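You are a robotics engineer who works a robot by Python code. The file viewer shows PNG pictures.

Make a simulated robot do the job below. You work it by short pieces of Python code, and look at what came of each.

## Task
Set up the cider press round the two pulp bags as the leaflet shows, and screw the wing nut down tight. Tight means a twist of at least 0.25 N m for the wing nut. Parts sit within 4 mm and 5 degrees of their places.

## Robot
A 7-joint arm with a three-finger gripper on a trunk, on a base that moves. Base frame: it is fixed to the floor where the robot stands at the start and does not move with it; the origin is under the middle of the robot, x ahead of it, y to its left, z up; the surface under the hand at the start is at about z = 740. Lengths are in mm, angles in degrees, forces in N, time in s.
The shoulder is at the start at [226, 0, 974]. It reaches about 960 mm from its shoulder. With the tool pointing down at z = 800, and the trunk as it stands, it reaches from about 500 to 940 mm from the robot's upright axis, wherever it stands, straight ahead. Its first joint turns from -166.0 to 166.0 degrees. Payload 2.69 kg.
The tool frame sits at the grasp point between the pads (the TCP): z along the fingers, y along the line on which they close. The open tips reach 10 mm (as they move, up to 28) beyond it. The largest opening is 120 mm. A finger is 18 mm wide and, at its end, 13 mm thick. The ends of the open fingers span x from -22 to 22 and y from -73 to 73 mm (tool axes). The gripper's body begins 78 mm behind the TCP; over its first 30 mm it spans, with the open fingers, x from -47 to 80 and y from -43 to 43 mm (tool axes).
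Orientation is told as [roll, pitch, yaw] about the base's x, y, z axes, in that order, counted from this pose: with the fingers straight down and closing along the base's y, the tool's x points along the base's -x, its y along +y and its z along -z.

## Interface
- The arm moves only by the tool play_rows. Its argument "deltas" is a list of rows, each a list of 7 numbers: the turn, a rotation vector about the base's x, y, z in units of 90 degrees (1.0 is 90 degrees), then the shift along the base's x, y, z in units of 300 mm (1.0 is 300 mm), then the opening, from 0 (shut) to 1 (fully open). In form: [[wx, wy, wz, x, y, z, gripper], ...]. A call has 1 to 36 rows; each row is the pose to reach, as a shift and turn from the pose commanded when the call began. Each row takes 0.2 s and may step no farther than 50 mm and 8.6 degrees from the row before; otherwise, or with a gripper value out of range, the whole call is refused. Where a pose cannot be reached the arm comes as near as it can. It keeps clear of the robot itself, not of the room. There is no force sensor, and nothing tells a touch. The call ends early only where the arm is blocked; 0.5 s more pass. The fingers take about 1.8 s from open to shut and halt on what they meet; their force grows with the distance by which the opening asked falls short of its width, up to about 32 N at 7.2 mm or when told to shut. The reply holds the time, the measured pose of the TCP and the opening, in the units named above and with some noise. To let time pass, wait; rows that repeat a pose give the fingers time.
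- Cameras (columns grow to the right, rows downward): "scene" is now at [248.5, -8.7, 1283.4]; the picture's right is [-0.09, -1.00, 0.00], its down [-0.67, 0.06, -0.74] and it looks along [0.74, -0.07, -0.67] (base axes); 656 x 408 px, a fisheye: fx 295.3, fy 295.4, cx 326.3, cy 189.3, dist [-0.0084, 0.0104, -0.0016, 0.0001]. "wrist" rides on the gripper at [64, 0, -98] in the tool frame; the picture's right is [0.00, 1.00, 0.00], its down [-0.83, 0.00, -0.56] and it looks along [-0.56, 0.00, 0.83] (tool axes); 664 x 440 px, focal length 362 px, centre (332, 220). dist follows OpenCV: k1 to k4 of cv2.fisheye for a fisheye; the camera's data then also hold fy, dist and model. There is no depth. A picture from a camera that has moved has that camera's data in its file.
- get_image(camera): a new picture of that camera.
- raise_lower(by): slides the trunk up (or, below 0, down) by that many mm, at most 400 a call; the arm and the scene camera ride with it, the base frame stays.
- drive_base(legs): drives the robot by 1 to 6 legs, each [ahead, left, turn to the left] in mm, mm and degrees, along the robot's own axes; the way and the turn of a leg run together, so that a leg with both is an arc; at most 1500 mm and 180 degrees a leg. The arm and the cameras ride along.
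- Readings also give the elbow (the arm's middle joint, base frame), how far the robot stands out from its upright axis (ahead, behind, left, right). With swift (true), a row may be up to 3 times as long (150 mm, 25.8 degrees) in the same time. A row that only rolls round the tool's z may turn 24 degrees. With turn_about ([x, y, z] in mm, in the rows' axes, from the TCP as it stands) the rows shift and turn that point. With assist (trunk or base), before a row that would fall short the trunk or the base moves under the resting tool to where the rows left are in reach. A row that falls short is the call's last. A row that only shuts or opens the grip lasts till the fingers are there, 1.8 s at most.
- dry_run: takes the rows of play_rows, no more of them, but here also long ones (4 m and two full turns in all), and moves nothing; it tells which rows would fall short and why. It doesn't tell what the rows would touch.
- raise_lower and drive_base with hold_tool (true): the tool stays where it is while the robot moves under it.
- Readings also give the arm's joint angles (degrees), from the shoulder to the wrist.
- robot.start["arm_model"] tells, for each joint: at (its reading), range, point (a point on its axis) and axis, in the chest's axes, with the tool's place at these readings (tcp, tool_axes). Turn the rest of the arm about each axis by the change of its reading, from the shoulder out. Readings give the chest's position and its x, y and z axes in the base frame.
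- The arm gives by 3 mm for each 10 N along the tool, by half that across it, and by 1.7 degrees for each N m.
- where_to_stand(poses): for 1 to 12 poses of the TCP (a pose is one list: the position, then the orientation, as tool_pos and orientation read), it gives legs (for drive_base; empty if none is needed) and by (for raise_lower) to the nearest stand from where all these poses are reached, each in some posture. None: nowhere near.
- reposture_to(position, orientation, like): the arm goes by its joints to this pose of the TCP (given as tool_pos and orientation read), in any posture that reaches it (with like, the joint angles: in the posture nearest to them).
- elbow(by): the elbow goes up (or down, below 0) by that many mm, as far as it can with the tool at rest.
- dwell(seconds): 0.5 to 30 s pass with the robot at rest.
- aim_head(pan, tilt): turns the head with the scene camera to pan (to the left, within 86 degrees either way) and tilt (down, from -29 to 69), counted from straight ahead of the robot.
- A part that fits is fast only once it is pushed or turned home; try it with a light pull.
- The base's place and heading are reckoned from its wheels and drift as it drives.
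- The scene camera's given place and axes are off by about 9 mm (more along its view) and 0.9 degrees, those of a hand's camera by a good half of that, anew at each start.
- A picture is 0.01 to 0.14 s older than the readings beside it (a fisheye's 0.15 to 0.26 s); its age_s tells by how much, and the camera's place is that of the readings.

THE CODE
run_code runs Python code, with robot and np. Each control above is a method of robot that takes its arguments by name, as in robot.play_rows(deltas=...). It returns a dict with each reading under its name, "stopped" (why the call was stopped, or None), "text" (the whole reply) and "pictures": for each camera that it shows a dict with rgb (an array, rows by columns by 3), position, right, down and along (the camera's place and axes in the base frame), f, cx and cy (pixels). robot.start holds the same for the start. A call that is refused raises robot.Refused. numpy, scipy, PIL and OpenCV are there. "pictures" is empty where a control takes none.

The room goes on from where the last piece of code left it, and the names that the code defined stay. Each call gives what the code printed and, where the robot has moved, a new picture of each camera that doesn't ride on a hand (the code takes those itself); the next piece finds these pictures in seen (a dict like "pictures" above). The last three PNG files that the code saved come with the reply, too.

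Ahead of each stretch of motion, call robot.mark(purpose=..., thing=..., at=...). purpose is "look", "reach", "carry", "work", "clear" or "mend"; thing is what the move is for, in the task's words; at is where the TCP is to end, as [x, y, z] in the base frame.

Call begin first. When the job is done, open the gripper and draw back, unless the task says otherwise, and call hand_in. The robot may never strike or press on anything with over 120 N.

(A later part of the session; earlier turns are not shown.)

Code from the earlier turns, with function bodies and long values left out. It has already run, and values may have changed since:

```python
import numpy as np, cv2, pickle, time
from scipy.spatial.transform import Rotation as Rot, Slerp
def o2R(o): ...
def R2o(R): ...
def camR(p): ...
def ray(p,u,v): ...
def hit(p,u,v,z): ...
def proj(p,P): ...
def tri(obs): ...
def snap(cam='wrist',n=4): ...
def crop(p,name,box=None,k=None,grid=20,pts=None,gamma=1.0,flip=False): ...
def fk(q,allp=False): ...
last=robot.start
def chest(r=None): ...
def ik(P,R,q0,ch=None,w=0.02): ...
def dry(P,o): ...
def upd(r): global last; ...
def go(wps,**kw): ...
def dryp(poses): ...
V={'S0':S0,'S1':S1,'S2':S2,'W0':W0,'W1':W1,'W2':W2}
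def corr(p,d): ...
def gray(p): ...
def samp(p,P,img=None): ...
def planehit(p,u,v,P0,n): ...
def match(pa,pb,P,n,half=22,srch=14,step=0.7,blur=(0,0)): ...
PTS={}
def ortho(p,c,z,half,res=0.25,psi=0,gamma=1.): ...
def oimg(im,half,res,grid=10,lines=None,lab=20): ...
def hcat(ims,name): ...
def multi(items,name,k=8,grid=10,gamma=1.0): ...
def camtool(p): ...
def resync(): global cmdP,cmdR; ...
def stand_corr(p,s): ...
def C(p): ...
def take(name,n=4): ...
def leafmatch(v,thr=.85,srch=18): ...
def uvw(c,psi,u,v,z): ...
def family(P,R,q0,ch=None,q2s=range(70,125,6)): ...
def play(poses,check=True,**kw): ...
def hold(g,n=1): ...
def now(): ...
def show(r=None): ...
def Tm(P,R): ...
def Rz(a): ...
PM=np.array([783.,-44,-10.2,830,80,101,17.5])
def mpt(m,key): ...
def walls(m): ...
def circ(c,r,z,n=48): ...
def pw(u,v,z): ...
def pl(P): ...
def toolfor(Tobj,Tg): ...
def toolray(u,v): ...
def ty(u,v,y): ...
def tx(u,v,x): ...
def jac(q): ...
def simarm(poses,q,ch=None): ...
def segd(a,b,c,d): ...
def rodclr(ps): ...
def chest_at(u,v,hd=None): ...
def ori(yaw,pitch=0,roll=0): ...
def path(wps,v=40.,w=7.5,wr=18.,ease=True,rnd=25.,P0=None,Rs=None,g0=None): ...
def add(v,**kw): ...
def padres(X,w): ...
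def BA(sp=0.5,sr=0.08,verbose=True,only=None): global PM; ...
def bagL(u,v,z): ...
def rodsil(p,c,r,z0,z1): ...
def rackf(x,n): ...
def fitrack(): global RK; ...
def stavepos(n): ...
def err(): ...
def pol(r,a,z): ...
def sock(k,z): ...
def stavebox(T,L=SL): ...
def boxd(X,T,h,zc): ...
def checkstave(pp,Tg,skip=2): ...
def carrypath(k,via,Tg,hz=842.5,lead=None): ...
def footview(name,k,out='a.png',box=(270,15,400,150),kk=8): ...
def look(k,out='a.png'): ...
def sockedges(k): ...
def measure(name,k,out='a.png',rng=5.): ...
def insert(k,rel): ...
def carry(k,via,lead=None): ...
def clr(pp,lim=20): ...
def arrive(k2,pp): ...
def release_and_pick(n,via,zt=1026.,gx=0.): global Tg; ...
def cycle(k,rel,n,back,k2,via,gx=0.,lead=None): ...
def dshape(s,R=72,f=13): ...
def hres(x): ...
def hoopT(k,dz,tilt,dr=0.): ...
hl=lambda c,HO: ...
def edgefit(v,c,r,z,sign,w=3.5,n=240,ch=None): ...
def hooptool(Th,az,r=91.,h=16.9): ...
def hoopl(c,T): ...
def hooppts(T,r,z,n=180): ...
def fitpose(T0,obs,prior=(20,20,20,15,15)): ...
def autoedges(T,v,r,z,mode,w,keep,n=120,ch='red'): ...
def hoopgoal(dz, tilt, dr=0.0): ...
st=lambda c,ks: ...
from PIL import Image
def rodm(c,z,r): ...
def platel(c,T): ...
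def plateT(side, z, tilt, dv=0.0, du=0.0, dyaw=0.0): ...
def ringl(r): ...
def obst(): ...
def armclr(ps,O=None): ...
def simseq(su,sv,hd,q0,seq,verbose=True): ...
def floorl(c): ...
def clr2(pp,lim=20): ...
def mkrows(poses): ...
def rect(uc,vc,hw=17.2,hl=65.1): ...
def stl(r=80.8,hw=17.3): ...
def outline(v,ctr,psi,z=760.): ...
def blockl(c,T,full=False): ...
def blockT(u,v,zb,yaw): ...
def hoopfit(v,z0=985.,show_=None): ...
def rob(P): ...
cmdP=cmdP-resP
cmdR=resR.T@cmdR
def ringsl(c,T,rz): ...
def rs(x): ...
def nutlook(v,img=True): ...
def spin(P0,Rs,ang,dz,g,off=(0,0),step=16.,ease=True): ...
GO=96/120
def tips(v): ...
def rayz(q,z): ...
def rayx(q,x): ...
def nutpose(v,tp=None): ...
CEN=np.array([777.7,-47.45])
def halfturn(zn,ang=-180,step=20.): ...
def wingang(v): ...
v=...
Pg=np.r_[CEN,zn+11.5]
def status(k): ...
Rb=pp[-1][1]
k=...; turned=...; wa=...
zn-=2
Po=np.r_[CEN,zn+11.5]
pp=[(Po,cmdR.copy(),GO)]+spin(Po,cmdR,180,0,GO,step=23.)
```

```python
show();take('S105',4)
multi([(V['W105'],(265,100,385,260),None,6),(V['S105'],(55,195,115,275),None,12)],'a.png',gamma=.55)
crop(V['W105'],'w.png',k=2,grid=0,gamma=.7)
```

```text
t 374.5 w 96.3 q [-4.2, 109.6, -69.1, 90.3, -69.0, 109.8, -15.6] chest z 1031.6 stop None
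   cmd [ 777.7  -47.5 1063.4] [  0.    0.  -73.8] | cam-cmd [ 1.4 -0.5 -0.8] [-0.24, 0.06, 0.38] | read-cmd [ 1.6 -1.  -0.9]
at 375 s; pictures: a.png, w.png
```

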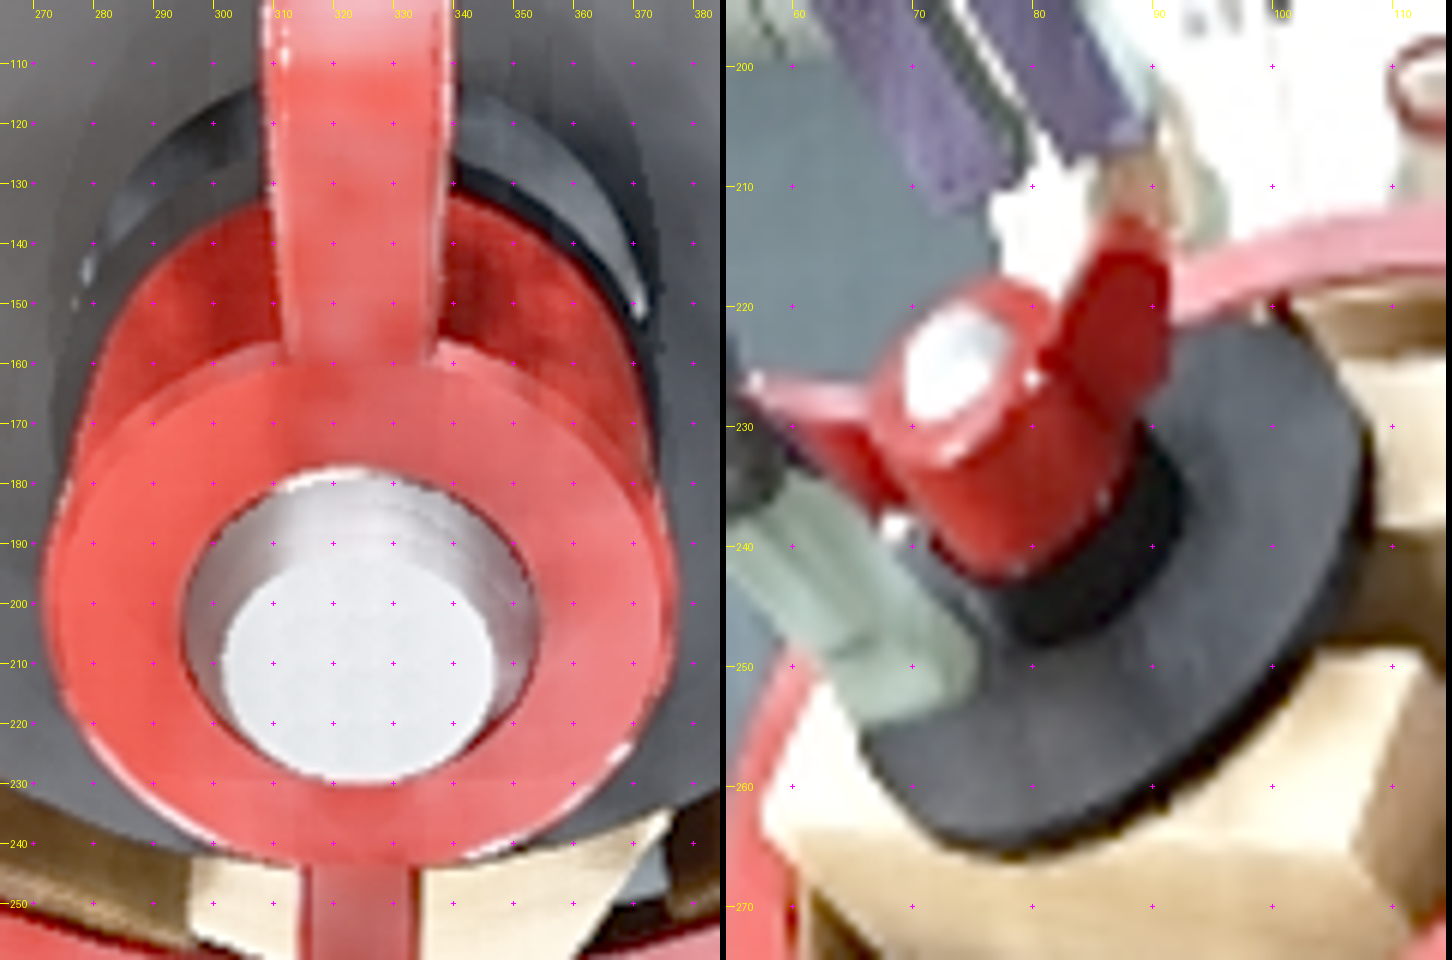

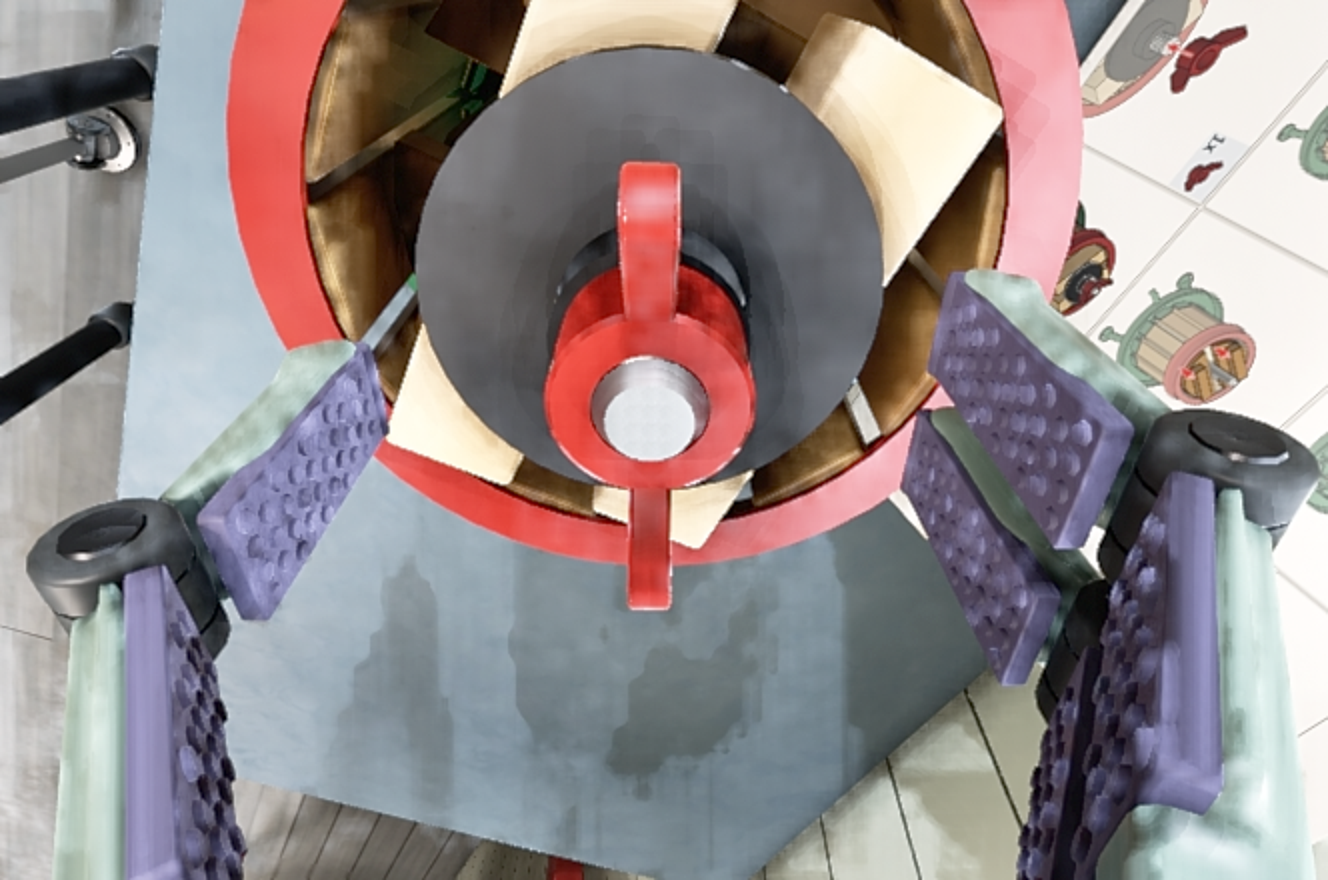

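```python
robot.mark(purpose='work',thing='wing nut',at=list(map(float,Po)))
r=play([(Po,cmdR.copy(),0)]+spin(Po,cmdR,-20,-20*4/360,0,step=7.,ease=False));turned=20;k+=1;wa=status(k)
while turned<180 and abs(wa-1.2)<2.5:
    r=play(spin(cmdP,cmdR,-20,-20*4/360,0,step=7.,ease=False));turned+=20;k+=1;wa=status(k)
rel=nutlook('W%d'%k)
```

```text
W106 turned 20 wing 0.5 yaw lag cam 0.81 read 0.56 dz -1.9 w 34.4 q7 3.0
W107 turned 40 wing -0.7 yaw lag cam 1.43 read 1.06 dz -1.0 w 34.4 q7 21.5
W108 turned 60 wing -14.4 yaw lag cam 0.95 read 0.86 dz -0.4 w 35.0 q7 40.6
W108 hoop [-0.5, 1.39, 986.03] n 45 mad 0.15
tool-held nut top rel. screw top [-1.9 -1.2 -7.3] tool [  -0.2   -0.  -132.8]
at 379 s; pictures: scene, w.png
```

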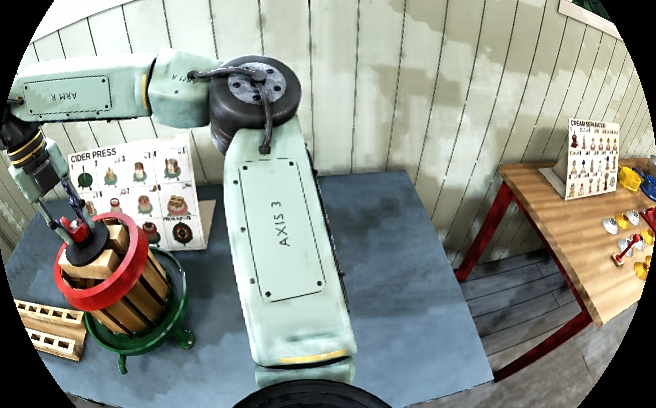

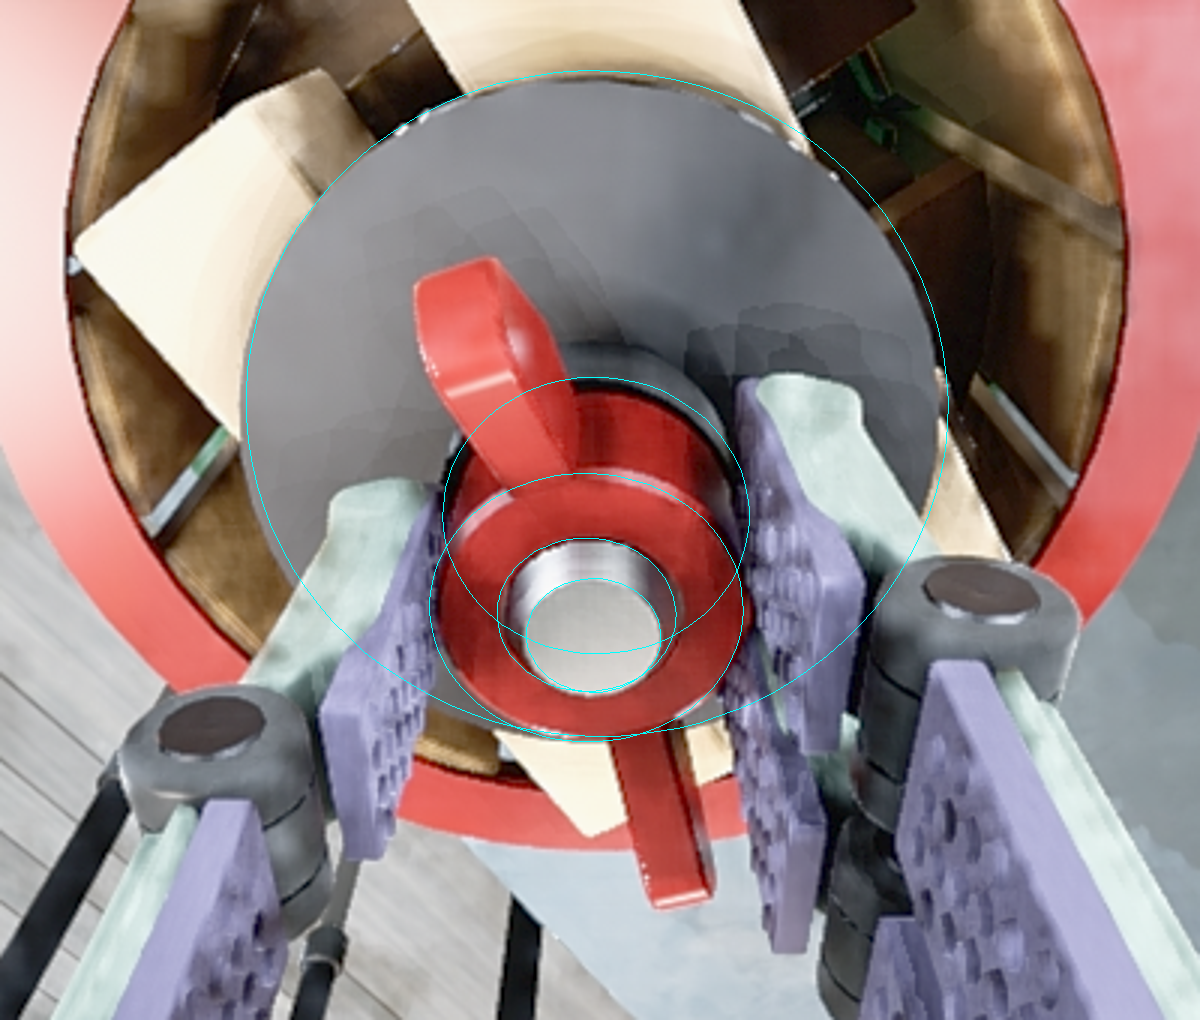

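```python
Pu=cmdP+[0,0,62]
robot.mark(purpose='clear',thing='wing nut',at=list(map(float,Pu)))
pp=[(cmdP.copy(),cmdR.copy(),70/120)]+path([(Pu,None,100/120)],v=22,g0=70/120)
r=play(pp);show(r)
take('W109',4);take('S109',4);hx=hoopfit('W109');c=C('W109')
crop(V['W109'],'w.png',k=2,grid=0,gamma=.7)
oimg(ortho(c,pw(hx[0],hx[1],0),hx[2]+17,(105,105),.2,PM[2],.9),(105,105),.2,lines=[rect(29,0),rect(-29,0)]).save('a.png')
```

```text
t 380.9 w 99.2 q [-3.9, 121.1, -73.3, 82.1, -59.3, 108.7, 38.5] chest z 1031.7 stop None
   cmd [ 777.7  -47.4 1124.7] [   0.     0.  -133.8] | cam-cmd [ 0.9 -2.4 -1.7] [-0.31, 0.5, 0.49] | read-cmd [ 0.5 -2.4 -3.5]
W109 hoop [1.21, 0.52, 986.39] n 73 mad 0.12
at 381 s; pictures: scene, w.png, a.png
```

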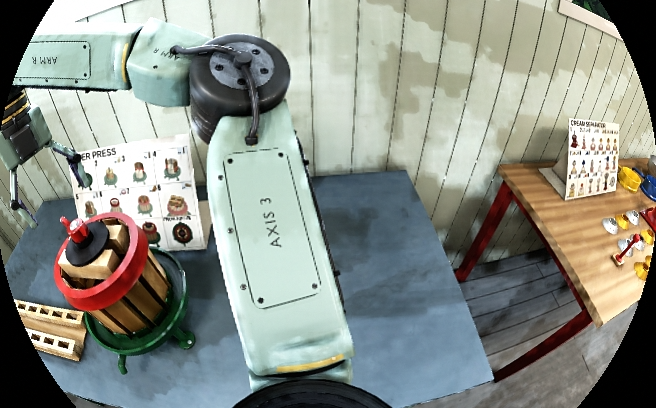

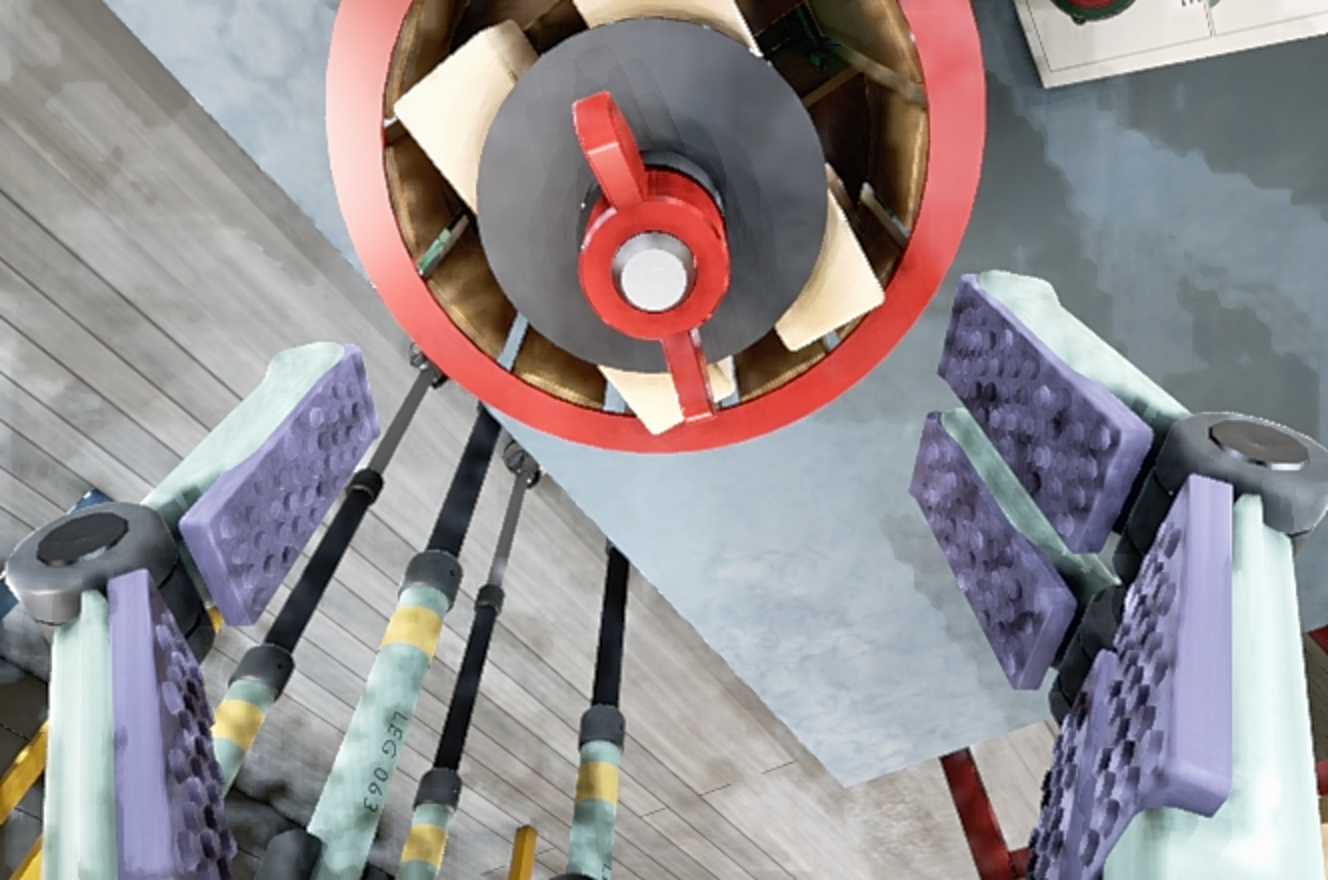

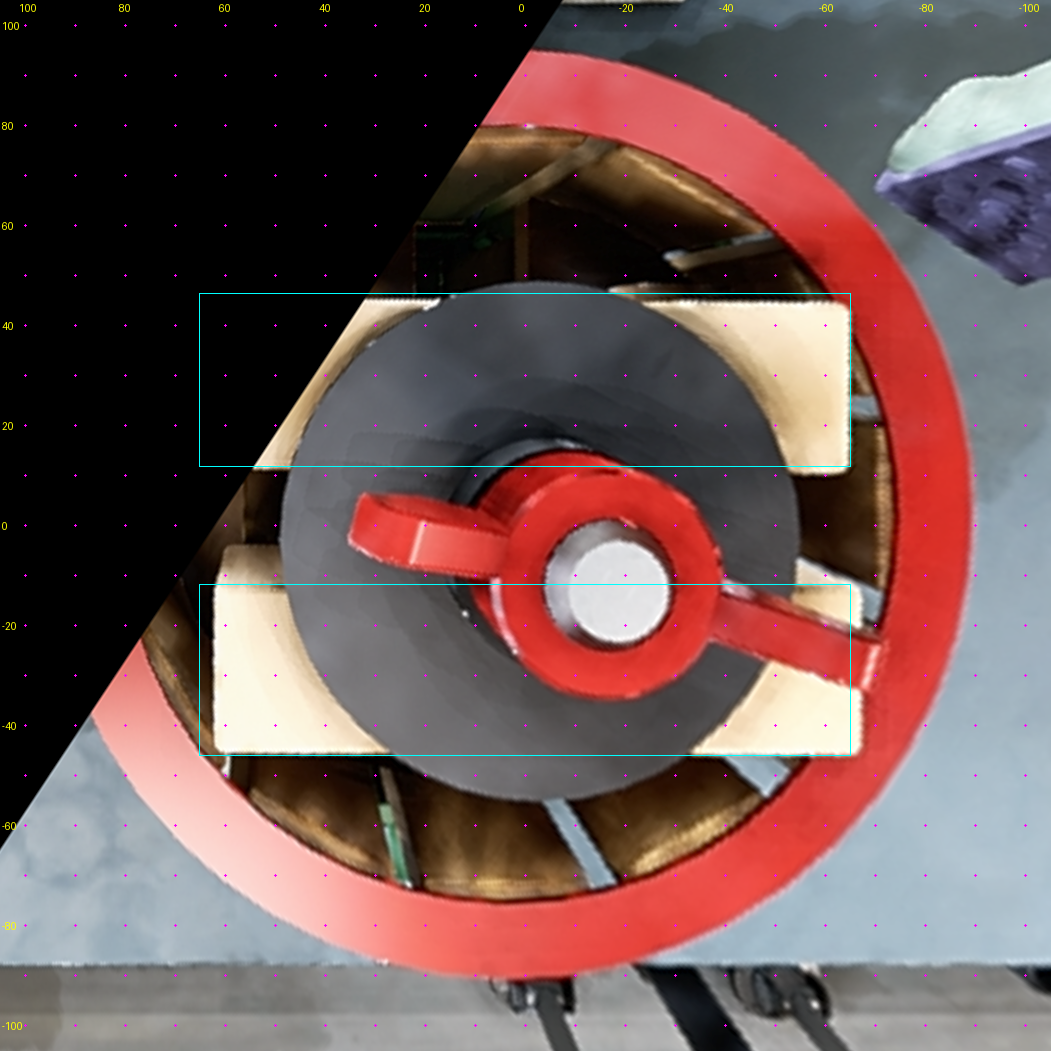

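```python
Pe=pw(30,-230,1115)
robot.mark(purpose='clear',thing='cider press',at=list(map(float,Pe)))
pp=path([(Pe,None,1.0)],v=40);clr2(pp)
r=play(pp);show(r)
take('S110',4)
crop(V['S110'],'s.png',(0,120,260,400),k=4,grid=0,gamma=.8)
```

```text
rows 8 end q [ 33.8 112.1 -54.5 106.8 -55.7 114.   30.4] err 0.0 clr 217 elbow [  -0.4 -354.1 1228.1]
t 383.0 w 120.2 q [34.3, 112.5, -55.5, 106.5, -55.5, 113.2, 29.1] chest z 1032.1 stop None
   cmd [ 769.5 -280.  1115. ] [   0.     0.  -133.8] | cam-cmd [ 2.3 -0.9 -0.8] [-0.07, 0.33, 0.5] | read-cmd [ 2.2 -0.  -2.6]
at 383 s; pictures: scene, s.png
```

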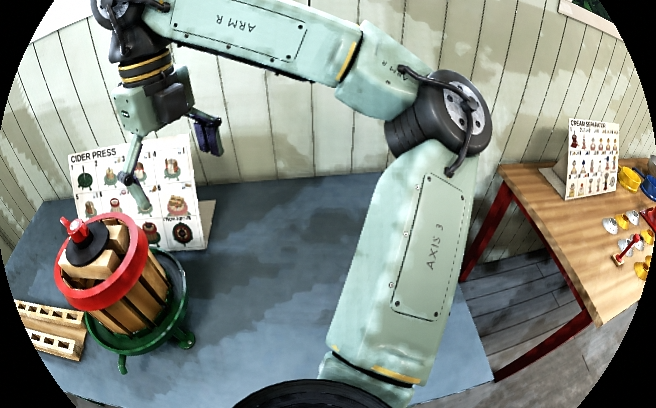

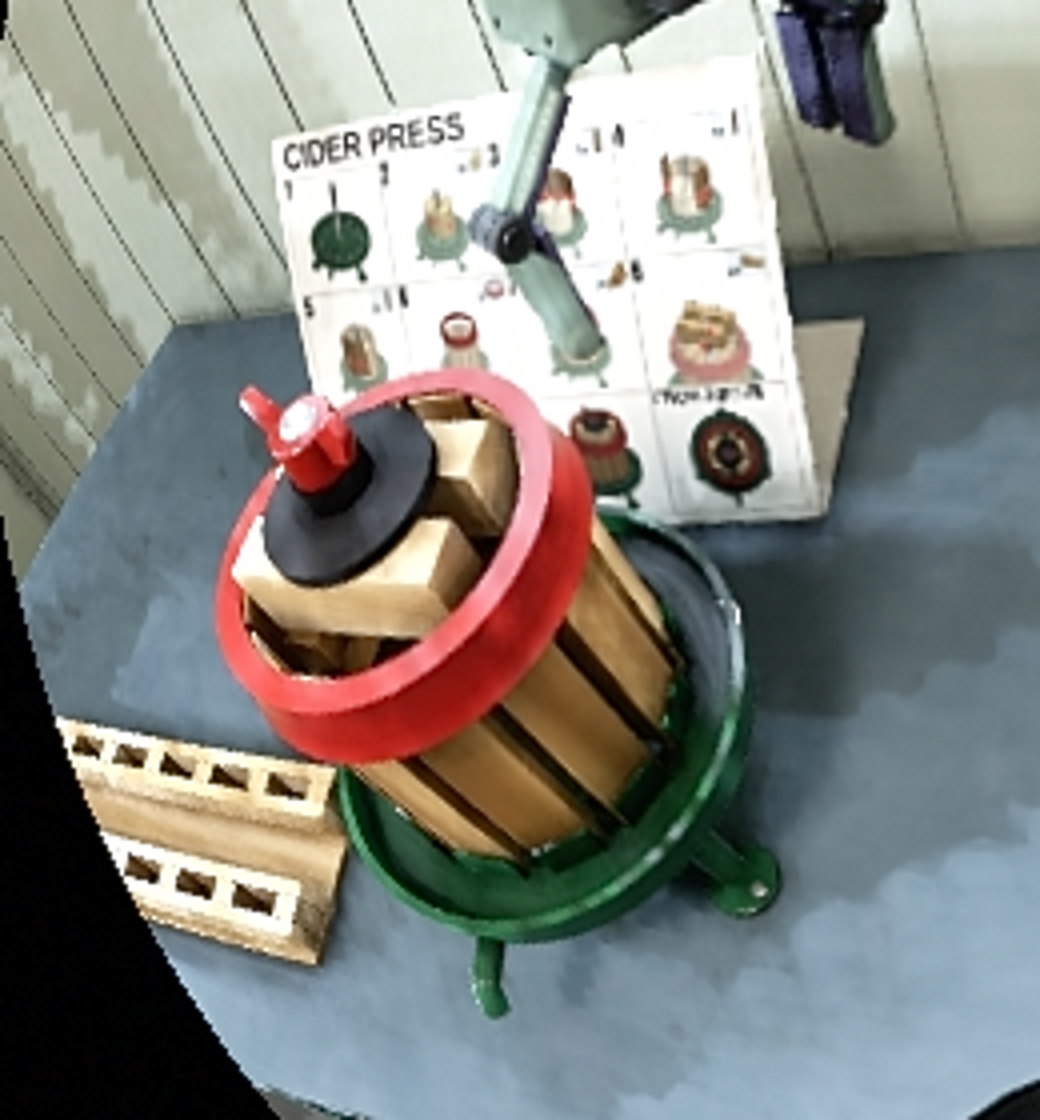

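```python
X=np.array([PTS[n] for n in PTS if n[0]=='L']);m=X.mean(0);n_=np.linalg.svd(X-m)[2][2];a=np.cross([0,0,1],n_);a/=np.linalg.norm(a)
if a@Rz(PM[2])[:,1]>0:a=-a
b=np.cross(n_,a);b=b if b[2]<0 else -b
ims=[]
for v,q in(('W66',(499,160)),('W66',(530,55)),('W66',(570,193))):
    c=C(v);P=planehit(c,*q,m,n_);s=np.arange(-48,48,.2);G=P+s[None,:,None]*a+s[:,None,None]*b
    uv=proj(c,G.reshape(-1,3)).reshape(len(s),len(s),2).astype(np.float32)
    ims.append(Image.fromarray((255*(cv2.remap(c['rgb'],uv[...,0],uv[...,1],cv2.INTER_CUBIC)/255.)**.7).astype(np.uint8)))
hcat(ims,'a.png')
```

```text
at 383 s; pictures: a.png
```

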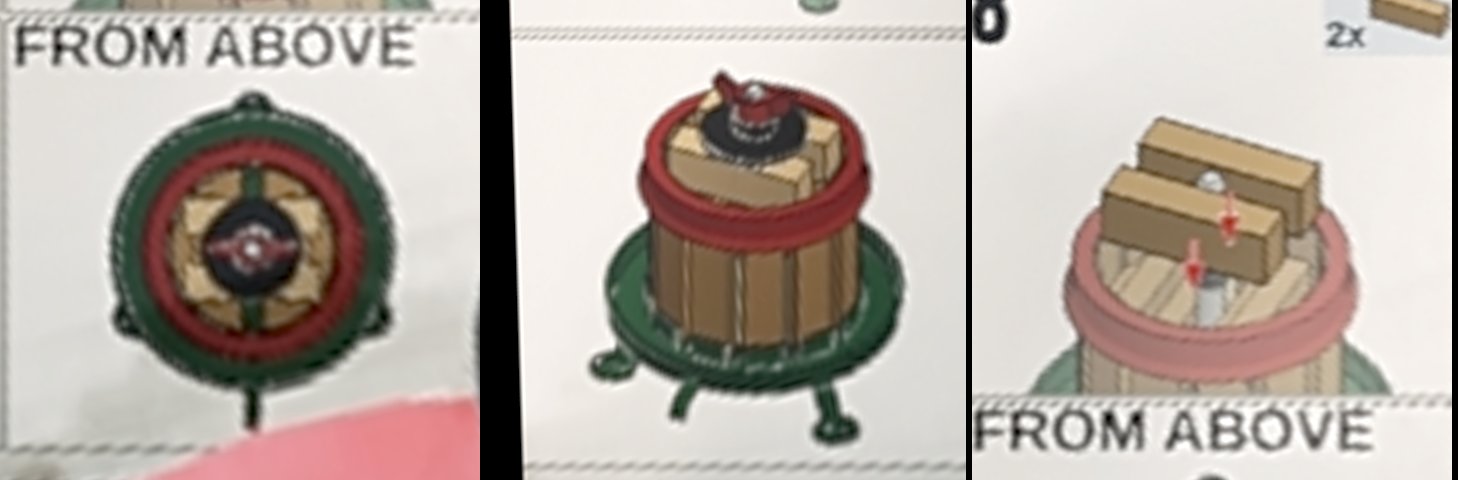

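Request:
hand_in()

```text
Handed in.
```

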